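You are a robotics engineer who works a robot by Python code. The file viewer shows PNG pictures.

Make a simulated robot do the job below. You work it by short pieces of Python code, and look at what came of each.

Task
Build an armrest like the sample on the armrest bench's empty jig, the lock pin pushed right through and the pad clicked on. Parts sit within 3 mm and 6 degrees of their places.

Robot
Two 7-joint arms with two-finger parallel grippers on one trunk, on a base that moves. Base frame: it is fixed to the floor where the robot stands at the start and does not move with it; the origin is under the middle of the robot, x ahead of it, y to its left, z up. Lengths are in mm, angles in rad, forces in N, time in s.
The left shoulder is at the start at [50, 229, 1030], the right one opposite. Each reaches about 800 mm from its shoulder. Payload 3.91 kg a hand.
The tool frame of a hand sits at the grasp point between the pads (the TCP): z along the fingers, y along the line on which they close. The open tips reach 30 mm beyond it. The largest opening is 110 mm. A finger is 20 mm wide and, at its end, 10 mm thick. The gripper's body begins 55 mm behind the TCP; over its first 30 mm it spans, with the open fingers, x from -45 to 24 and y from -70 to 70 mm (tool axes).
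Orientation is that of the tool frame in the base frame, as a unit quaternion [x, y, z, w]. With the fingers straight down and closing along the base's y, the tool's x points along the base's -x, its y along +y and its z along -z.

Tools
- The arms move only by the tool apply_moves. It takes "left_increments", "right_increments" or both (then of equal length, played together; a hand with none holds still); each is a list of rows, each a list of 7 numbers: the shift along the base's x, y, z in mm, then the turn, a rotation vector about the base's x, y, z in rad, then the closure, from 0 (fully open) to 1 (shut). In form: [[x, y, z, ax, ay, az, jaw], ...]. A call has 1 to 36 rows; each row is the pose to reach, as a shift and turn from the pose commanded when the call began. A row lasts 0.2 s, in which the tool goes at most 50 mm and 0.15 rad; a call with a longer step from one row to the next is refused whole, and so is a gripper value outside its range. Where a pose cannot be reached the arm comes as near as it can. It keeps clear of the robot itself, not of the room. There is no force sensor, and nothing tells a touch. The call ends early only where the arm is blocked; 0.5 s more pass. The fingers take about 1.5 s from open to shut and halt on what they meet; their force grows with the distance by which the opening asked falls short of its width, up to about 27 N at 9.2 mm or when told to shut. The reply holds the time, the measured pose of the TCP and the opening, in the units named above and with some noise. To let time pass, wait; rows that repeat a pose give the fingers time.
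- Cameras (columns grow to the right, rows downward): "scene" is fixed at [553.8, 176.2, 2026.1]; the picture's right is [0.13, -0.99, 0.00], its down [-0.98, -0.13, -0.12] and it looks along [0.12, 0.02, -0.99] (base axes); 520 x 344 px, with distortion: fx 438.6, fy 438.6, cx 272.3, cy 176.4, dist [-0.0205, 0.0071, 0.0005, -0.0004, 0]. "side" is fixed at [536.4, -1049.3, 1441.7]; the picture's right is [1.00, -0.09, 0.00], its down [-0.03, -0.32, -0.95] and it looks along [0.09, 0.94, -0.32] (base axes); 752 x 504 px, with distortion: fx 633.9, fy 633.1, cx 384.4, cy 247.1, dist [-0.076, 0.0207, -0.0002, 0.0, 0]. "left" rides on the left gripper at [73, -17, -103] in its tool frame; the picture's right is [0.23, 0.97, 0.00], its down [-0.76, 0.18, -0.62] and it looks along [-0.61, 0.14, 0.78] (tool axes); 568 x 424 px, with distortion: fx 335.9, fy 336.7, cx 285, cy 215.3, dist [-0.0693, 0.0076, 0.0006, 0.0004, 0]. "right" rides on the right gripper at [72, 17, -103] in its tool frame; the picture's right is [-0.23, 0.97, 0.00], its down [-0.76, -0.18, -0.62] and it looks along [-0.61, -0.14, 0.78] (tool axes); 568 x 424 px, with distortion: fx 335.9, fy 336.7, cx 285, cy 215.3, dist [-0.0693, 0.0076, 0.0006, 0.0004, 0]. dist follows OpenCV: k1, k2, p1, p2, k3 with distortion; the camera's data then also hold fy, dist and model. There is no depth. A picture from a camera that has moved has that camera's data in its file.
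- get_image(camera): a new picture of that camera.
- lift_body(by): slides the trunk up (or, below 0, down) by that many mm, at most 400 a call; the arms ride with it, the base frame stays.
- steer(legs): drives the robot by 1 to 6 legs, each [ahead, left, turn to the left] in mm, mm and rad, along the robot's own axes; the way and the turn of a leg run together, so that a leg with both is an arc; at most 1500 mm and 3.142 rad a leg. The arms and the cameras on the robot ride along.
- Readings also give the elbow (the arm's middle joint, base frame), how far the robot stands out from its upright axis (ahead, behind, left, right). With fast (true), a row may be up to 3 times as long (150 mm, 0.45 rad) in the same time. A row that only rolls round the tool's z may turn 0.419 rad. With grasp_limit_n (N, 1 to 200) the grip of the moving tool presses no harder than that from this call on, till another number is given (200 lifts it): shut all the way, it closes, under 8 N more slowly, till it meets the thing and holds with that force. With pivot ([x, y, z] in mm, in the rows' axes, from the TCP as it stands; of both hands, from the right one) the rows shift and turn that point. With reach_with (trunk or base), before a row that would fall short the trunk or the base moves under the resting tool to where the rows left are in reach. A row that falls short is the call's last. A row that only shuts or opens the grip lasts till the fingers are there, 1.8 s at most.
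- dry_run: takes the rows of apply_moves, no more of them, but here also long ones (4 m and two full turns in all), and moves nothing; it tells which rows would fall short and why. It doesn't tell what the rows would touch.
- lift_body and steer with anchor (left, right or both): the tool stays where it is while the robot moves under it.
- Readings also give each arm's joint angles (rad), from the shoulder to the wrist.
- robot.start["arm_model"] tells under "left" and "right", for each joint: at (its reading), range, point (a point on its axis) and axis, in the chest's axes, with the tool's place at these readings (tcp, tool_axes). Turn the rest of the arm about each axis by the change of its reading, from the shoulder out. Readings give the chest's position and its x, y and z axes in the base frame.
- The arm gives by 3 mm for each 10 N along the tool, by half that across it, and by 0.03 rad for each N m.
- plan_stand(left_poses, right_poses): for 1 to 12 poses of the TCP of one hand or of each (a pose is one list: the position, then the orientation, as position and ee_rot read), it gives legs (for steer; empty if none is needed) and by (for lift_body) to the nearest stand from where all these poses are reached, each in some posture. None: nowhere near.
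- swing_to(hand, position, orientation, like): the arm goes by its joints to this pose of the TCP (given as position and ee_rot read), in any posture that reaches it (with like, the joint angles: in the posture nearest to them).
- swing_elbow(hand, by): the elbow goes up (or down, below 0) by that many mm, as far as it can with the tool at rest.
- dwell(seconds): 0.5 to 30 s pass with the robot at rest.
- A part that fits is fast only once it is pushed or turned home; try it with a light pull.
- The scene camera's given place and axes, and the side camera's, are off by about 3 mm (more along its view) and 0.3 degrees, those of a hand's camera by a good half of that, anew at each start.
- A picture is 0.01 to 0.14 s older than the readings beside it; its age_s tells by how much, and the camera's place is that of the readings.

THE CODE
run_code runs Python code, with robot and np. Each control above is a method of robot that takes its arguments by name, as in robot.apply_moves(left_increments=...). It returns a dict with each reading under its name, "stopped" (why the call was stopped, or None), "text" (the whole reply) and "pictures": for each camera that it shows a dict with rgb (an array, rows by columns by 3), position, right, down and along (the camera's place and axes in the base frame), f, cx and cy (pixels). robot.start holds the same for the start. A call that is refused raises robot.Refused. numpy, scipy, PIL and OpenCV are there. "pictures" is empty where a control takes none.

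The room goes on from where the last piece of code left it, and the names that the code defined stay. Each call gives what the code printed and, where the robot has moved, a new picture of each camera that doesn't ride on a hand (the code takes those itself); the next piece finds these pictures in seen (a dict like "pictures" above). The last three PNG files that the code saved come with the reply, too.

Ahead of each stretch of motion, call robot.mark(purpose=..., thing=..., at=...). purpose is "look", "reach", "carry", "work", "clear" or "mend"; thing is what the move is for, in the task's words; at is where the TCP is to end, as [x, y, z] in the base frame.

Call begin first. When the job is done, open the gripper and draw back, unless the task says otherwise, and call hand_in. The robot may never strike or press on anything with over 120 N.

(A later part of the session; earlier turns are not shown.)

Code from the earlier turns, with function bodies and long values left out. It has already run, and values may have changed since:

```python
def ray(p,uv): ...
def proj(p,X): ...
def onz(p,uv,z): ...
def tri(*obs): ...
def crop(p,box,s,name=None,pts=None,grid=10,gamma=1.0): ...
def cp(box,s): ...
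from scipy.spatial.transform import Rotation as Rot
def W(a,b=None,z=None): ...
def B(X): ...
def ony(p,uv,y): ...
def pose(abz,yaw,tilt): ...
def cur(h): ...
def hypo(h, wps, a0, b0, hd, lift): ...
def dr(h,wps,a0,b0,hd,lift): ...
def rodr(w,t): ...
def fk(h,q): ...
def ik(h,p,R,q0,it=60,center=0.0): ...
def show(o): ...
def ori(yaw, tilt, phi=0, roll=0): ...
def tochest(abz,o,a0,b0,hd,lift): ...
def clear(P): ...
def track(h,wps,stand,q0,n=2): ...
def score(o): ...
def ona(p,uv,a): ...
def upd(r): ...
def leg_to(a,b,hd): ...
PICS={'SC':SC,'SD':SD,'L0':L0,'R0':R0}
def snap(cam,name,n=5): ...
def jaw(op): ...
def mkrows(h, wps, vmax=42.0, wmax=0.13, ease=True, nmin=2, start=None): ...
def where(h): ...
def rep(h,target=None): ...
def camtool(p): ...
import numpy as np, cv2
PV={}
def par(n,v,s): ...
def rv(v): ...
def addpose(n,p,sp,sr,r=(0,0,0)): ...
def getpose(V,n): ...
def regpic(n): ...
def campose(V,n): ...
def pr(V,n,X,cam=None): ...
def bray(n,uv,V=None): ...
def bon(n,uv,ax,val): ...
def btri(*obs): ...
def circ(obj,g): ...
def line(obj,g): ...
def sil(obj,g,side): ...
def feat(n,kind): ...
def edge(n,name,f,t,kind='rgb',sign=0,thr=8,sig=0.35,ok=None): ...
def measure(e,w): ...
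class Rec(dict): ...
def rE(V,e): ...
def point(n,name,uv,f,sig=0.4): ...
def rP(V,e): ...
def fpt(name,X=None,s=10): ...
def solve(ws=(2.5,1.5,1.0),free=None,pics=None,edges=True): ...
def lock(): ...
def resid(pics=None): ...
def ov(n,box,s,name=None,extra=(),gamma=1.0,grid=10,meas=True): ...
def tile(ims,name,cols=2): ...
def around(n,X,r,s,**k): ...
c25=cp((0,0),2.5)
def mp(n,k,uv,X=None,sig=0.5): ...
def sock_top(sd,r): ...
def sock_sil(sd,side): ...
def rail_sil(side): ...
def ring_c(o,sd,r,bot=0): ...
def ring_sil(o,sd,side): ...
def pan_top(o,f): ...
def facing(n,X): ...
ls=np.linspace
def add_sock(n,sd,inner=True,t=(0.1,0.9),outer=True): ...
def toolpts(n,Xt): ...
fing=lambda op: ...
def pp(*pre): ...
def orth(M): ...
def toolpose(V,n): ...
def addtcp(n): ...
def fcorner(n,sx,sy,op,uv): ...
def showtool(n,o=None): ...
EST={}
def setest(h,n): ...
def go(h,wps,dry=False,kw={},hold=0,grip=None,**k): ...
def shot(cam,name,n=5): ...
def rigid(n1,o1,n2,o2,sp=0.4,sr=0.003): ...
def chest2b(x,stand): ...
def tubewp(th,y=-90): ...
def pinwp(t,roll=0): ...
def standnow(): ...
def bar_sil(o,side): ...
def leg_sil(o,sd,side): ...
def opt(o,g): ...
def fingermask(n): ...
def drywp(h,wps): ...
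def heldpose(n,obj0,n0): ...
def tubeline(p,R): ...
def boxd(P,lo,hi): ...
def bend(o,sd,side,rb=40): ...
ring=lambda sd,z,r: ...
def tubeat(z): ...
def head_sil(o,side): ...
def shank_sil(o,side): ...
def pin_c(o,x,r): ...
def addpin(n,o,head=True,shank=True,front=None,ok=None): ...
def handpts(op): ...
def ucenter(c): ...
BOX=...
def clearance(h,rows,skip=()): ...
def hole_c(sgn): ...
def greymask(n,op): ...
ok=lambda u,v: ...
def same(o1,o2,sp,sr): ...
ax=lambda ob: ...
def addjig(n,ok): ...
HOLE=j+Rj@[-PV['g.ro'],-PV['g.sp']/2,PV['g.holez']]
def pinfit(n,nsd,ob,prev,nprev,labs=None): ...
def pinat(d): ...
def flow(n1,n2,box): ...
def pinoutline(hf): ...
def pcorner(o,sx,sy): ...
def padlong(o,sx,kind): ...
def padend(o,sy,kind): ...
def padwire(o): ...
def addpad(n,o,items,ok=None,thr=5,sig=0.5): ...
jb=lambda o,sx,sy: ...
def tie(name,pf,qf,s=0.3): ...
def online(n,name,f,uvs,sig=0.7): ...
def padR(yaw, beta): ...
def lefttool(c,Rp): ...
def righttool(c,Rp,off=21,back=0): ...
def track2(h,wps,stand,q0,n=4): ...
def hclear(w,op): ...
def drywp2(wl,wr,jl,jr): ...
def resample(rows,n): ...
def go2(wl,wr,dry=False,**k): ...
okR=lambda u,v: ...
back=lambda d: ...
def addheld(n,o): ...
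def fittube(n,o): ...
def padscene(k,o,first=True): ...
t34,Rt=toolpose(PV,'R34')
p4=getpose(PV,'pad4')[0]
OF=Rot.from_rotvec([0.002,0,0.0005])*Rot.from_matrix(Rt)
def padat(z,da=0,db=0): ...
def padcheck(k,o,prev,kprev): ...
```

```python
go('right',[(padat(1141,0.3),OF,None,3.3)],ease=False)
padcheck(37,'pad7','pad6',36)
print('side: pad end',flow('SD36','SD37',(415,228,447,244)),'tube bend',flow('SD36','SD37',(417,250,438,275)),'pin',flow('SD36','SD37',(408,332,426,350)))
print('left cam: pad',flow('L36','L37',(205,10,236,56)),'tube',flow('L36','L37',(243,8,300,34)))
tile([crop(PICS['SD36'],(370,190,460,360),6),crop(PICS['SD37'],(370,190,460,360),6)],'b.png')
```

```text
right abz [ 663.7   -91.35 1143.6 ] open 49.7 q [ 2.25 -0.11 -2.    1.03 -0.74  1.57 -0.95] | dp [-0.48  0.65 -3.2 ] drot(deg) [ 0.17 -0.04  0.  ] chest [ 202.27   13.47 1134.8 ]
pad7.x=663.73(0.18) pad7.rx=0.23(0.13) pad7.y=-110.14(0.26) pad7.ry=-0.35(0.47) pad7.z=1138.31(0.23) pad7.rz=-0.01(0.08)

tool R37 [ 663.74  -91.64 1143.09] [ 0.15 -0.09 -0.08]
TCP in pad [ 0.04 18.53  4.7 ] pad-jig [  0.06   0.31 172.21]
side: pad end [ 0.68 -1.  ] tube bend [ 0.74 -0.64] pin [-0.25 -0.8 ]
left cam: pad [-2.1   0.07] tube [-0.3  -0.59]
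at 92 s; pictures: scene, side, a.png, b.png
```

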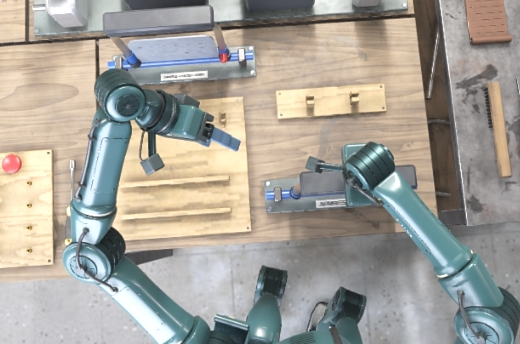

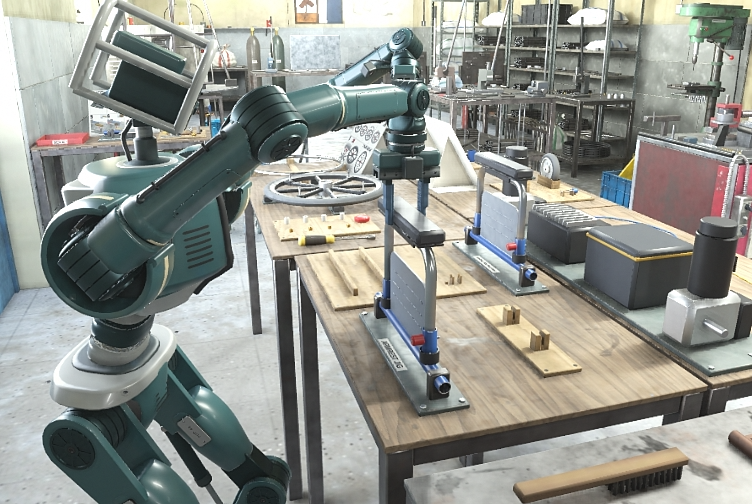

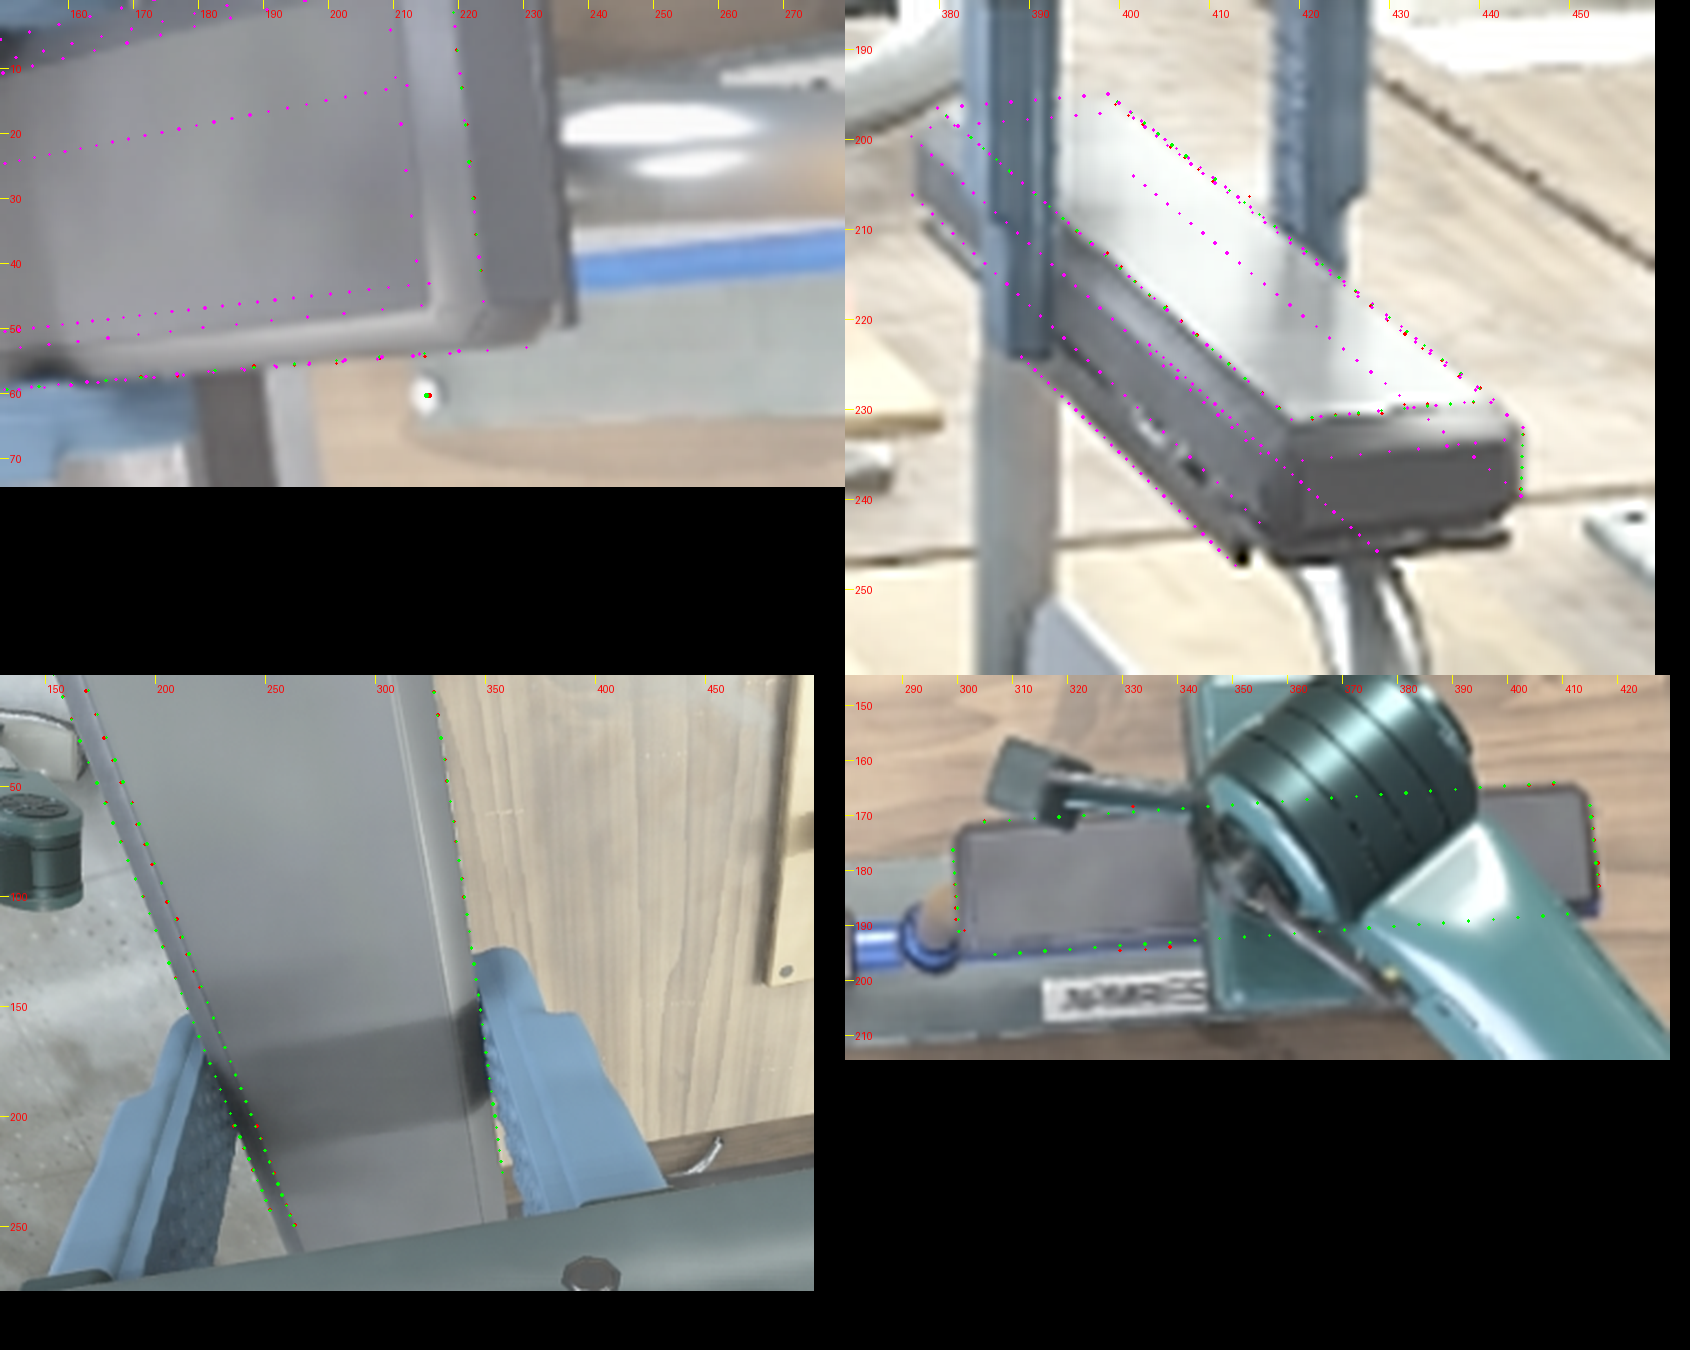

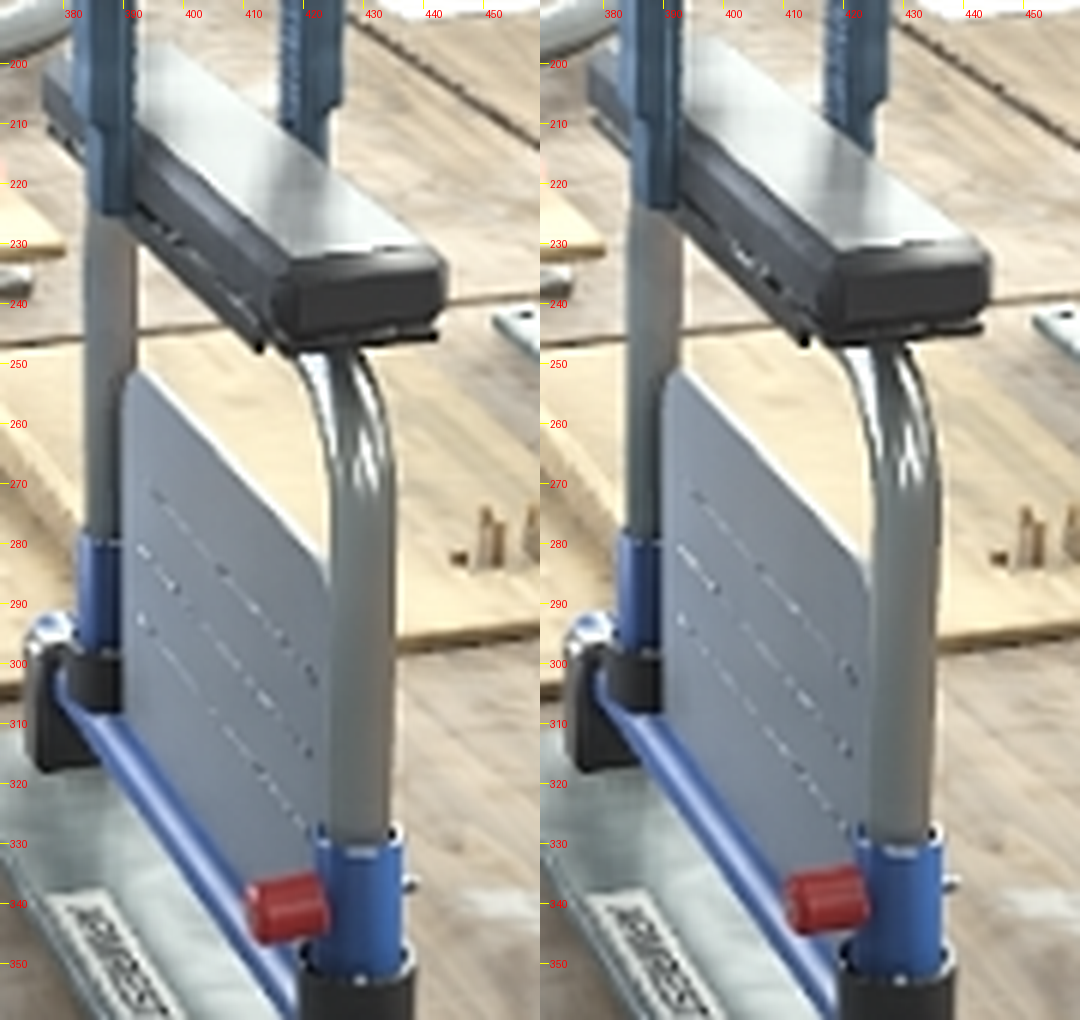

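```python
go('right',[(padat(1133.8,0.3),OF,None,2.5)],ease=False,grip=jaw(80))
robot.mark(purpose='clear',thing='pad',at=[float(x) for x in W(520,-300,1215)])
wp=[(padat(1185,0.3),OF,None,22),((620,-170,1215),ori(-80,0),90),((520,-300,1215),ori(-75,8),100)]
rows=mkrows('right',wp,start=EST['right']);BOX['pad']=((638,-231,1092),(689,10,1137));clearance('right',rows);print(robot.dry_run(right_increments=rows)['text'])
```

```text
right abz [ 663.81  -91.78 1140.2 ] open 80.3 q [ 2.24 -0.1  -2.    1.04 -0.74  1.56 -0.94] | dp [-0.36  0.22  0.6 ] drot(deg) [ 0.4  -0.14 -0.09] chest [ 201.23   14.39 1135.8 ]
['pad 14', 'pad 15', 'pad 26', 'pad 36', 'pad 46', 'pad 49', 'pad 50', 'pad 53', 'pad 66', 'pad 84', 'pad 92']
every row is in reach
at 94 s; pictures: scene, side
```

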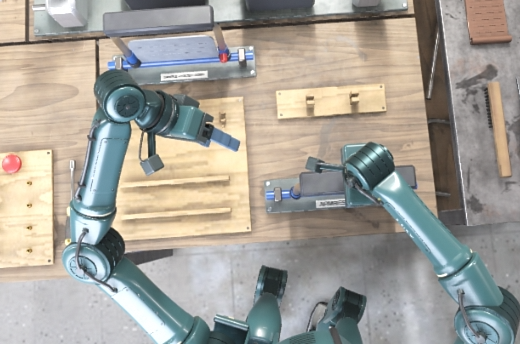

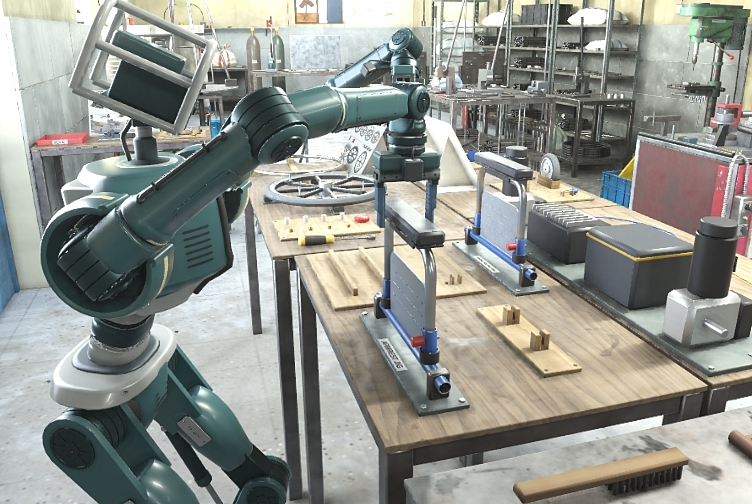

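```python
padcheck(38,'pad8','pad7',37)
print('pin vs. after its release',flow('SD26','SD38',(408,332,426,350)),'tip',flow('SD26','SD38',(436,333,442,342)),'pad vs pressed',flow('SD35','SD38',(415,228,447,244)))
tile([ov('SD26',(404,322,448,354),14,extra=pinoutline(HOLE),grid=5),ov('SD38',(404,322,448,354),14,extra=pinoutline(HOLE),grid=5)],'b.png')
```

```text
pad8.x=663.54(0.18) pad8.rx=0.23(0.13) pad8.y=-109.73(0.26) pad8.ry=0.04(0.47) pad8.z=1136.26(0.24) pad8.rz=-0.08(0.08)

tool R38 [ 664.43  -90.98 1139.83] [ 0.41 -0.07 -0.05]
TCP in pad [ 0.86 18.77  3.5 ] pad-jig [ -0.13   0.72 170.15]
pin vs. after its release [-0.02 -0.04] tip [-0.02 -0.12] pad vs pressed [0.24 0.17]
at 94 s; pictures: a.png, b.png
```

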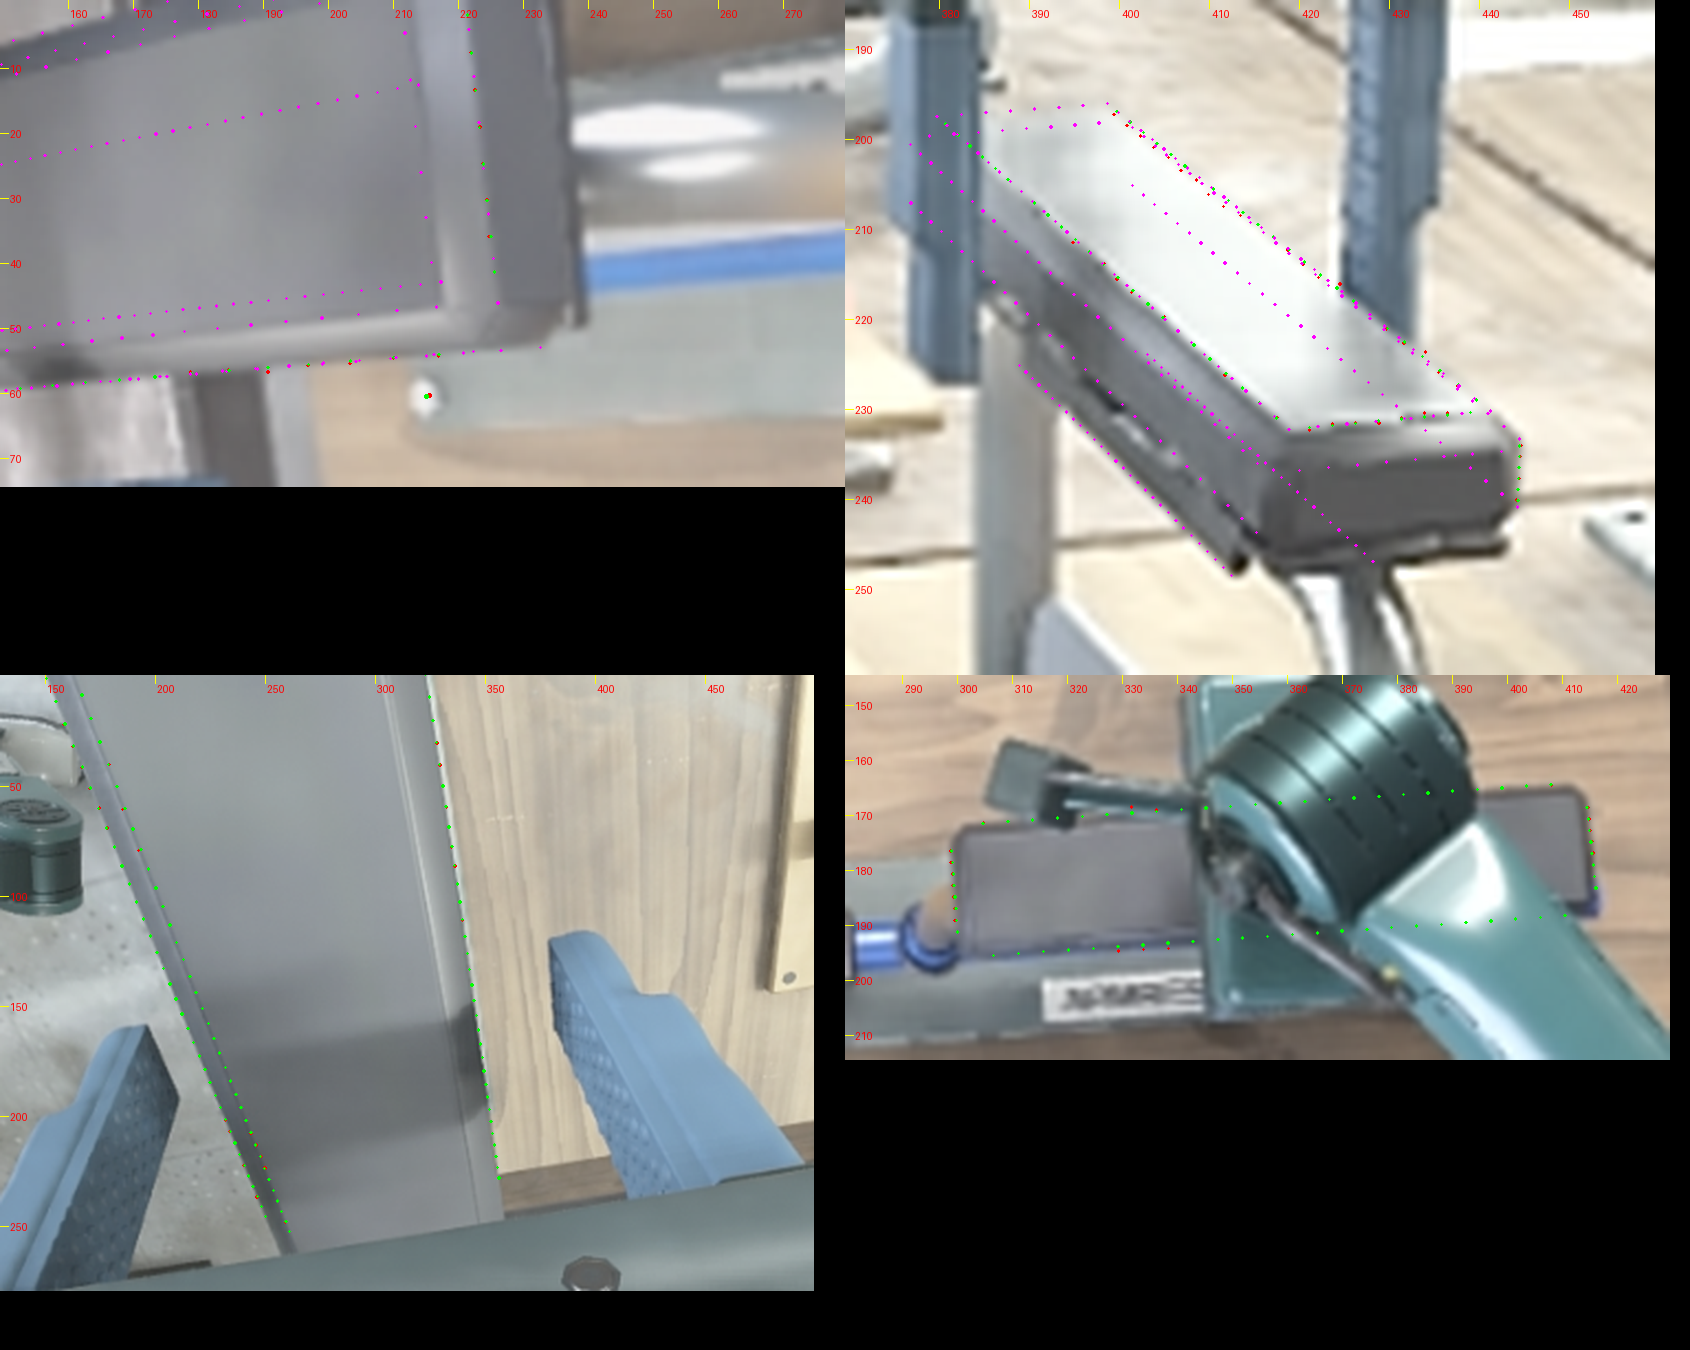

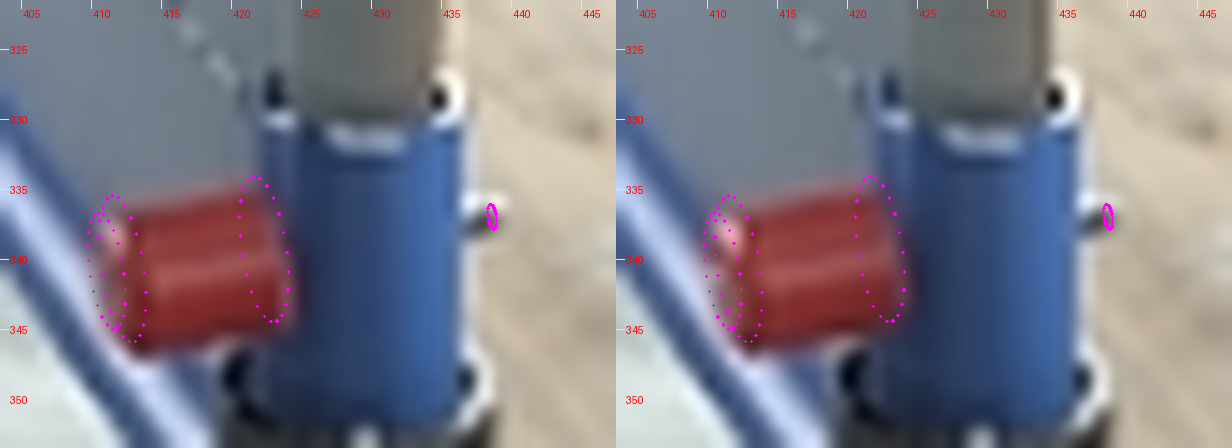

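```python
print(wp)
r = go('right', wp)
try:
    print(r['stopped'])
    print(r['text'])
except Exception as e:
    print(type(r), e)
```

```text
[(array([ 664.18,  -92.  , 1190.8 ]), Rotation.from_matrix(array([[ 0.  ,  1.  , -0.01],
                            [ 1.  , -0.  , -0.  ],
                            [-0.  , -0.01, -1.  ]])), None, 22), ((620, -170, 1215), Rotation.from_matrix(array([[-0.17,  0.98,  0.  ],
                            [ 0.98,  0.17,  0.  ],
                            [ 0.  ,  0.  , -1.  ]])), 90), ((520, -300, 1215), Rotation.from_matrix(array([[-0.26,  0.96,  0.14],
                            [ 0.97,  0.26,  0.  ],
                            [-0.04,  0.13, -0.99]])), 100)]
right abz [ 519.36 -300.81 1215.7 ] open 100.2 q [ 2.56  0.7  -2.    1.71 -0.89  1.62 -1.29] | dp [-0.64 -0.81  0.7 ] drot(deg) [0.15 0.3  0.29] chest [ 201.34   14.47 1135.3 ]
None
t: 96.7
left_position: [697.0, 310.8, 1262.7]
left_ee_rot: [0.075, 0.943, -0.324, -0.028]
left_opening: 65.8
left_joint angles: [2.224, 0.974, -1.658, 1.117, 2.41, -1.915, 0.49]
left_elbow: [471.2, 488.5, 1248.7]
right_position: [567.9, -194.2, 1215.7]
right_ee_rot: [0.525, 0.848, 0.047, 0.048]
right_opening: 100.2
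right_joint angles: [2.562, 0.702, -2.004, 1.712, -0.894, 1.621, -1.293]
right_elbow: [315.5, -385.6, 1338.0]
right joints allow a turn about the tool's z of: [4.538, -1.745]
trunk travel left (down, up): [-355.0, 148.0]
robot x, y, heading: [192.9, 53.2, -0.164]
stands out: [500.0, 295.0, 534.0, 487.0]
chest position: [194.7, 53.3, 1135.3]
chest axes: [[0.9869, -0.1614, 0.0], [0.1614, 0.9869, 0.0], [0.0, 0.0, 1.0]]
at 97 s; pictures: scene, side
```

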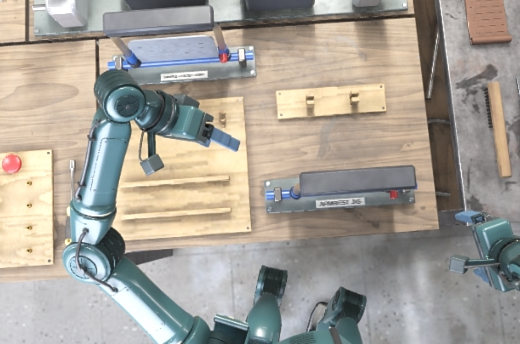

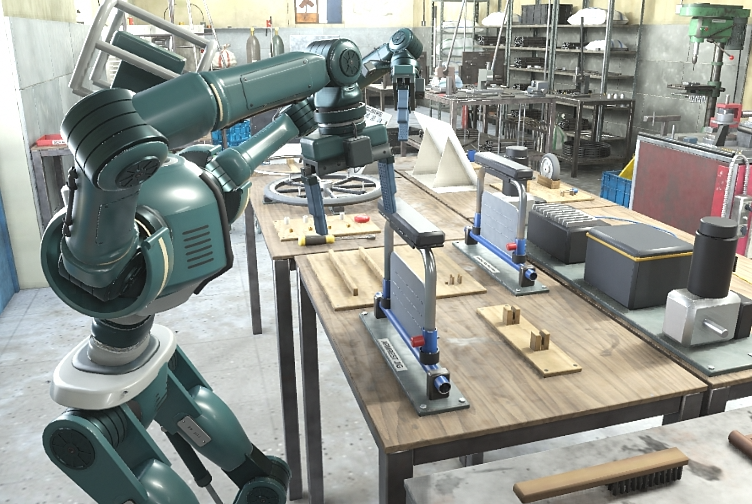

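```python
from PIL import Image
s = robot.get_image(camera='side')['pictures']['side']['rgb']
c = robot.get_image(camera='scene')['pictures']['scene']['rgb']
Image.fromarray(np.asarray(s).astype('uint8')).crop((340,135,590,425)).resize((1000,1160),Image.LANCZOS).save('final_side.png')
Image.fromarray(np.asarray(c).astype('uint8')).crop((80,0,450,240)).resize((1295,840),Image.LANCZOS).save('final_scene.png')
p = robot.get_image(camera='right')['pictures']['right']['rgb']
Image.fromarray(np.asarray(p).astype('uint8')).resize((1136,848),Image.LANCZOS).save('final_right.png')
```

```text
at 97 s; pictures: final_side.png, final_scene.png, final_right.png
```

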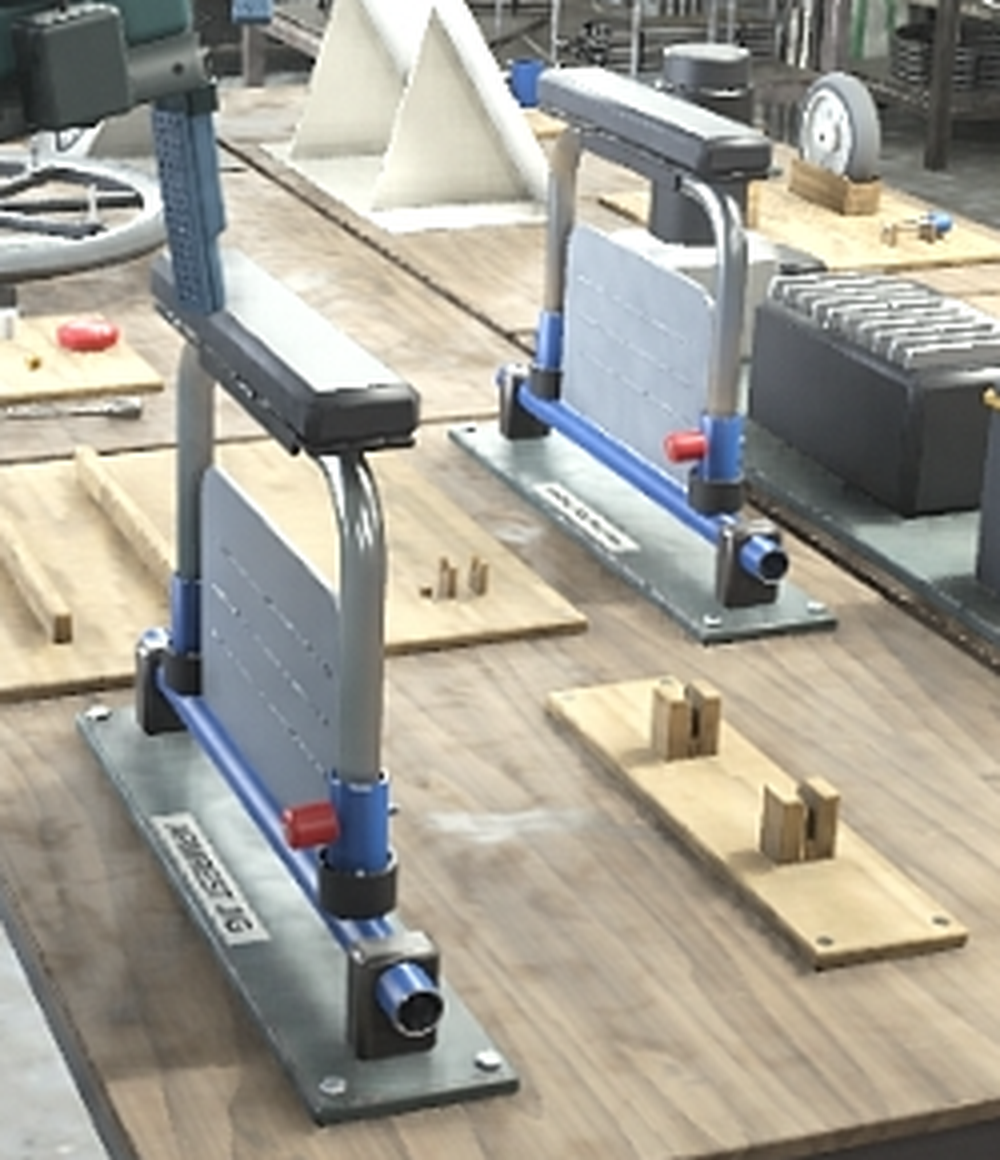

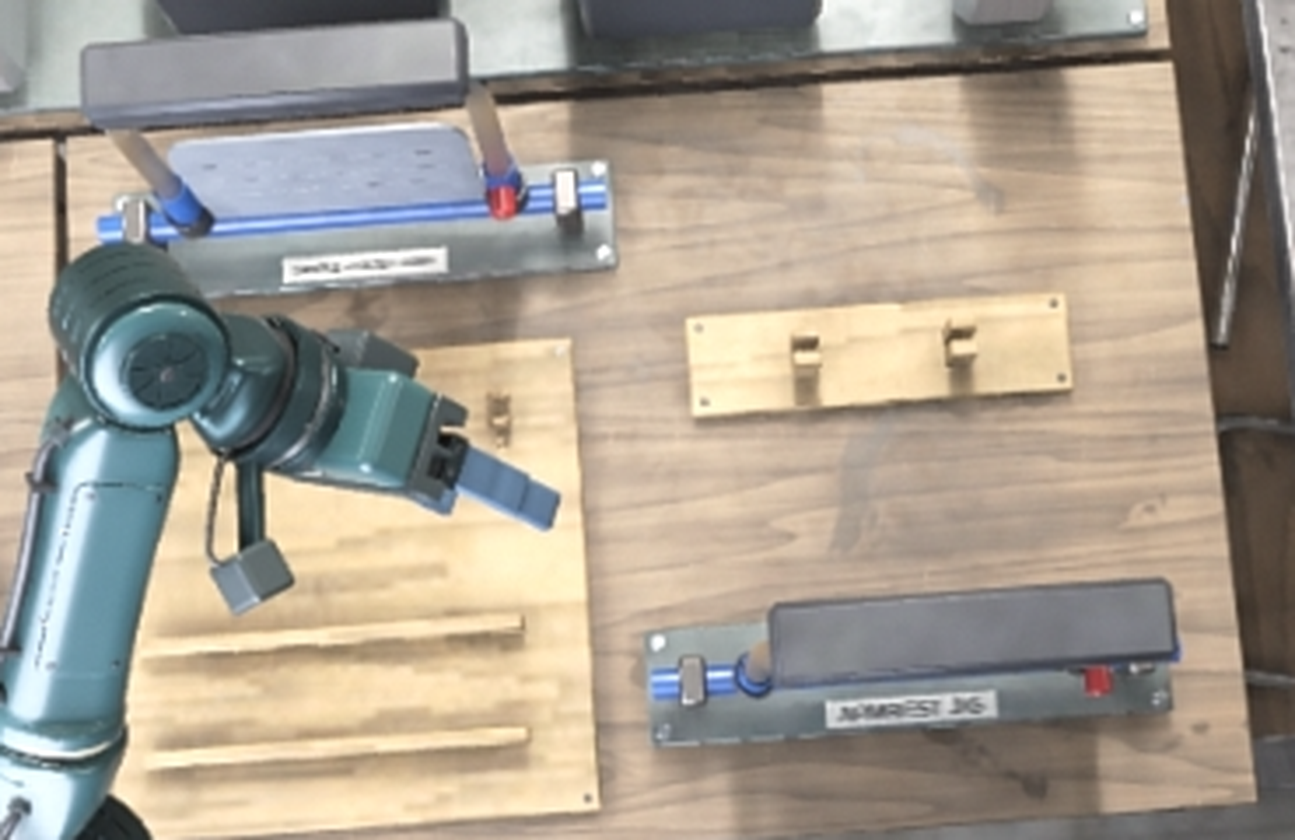

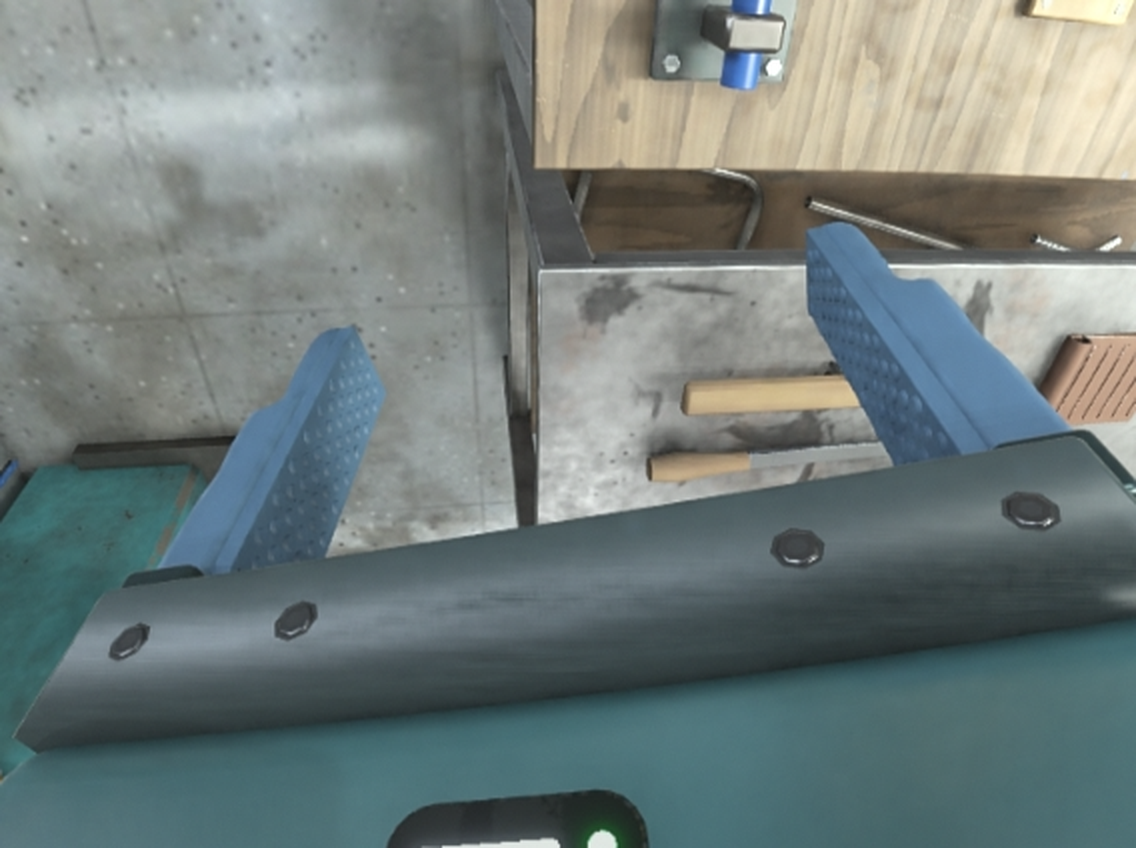

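Request:
hand_in()

```text
Handed in.
```

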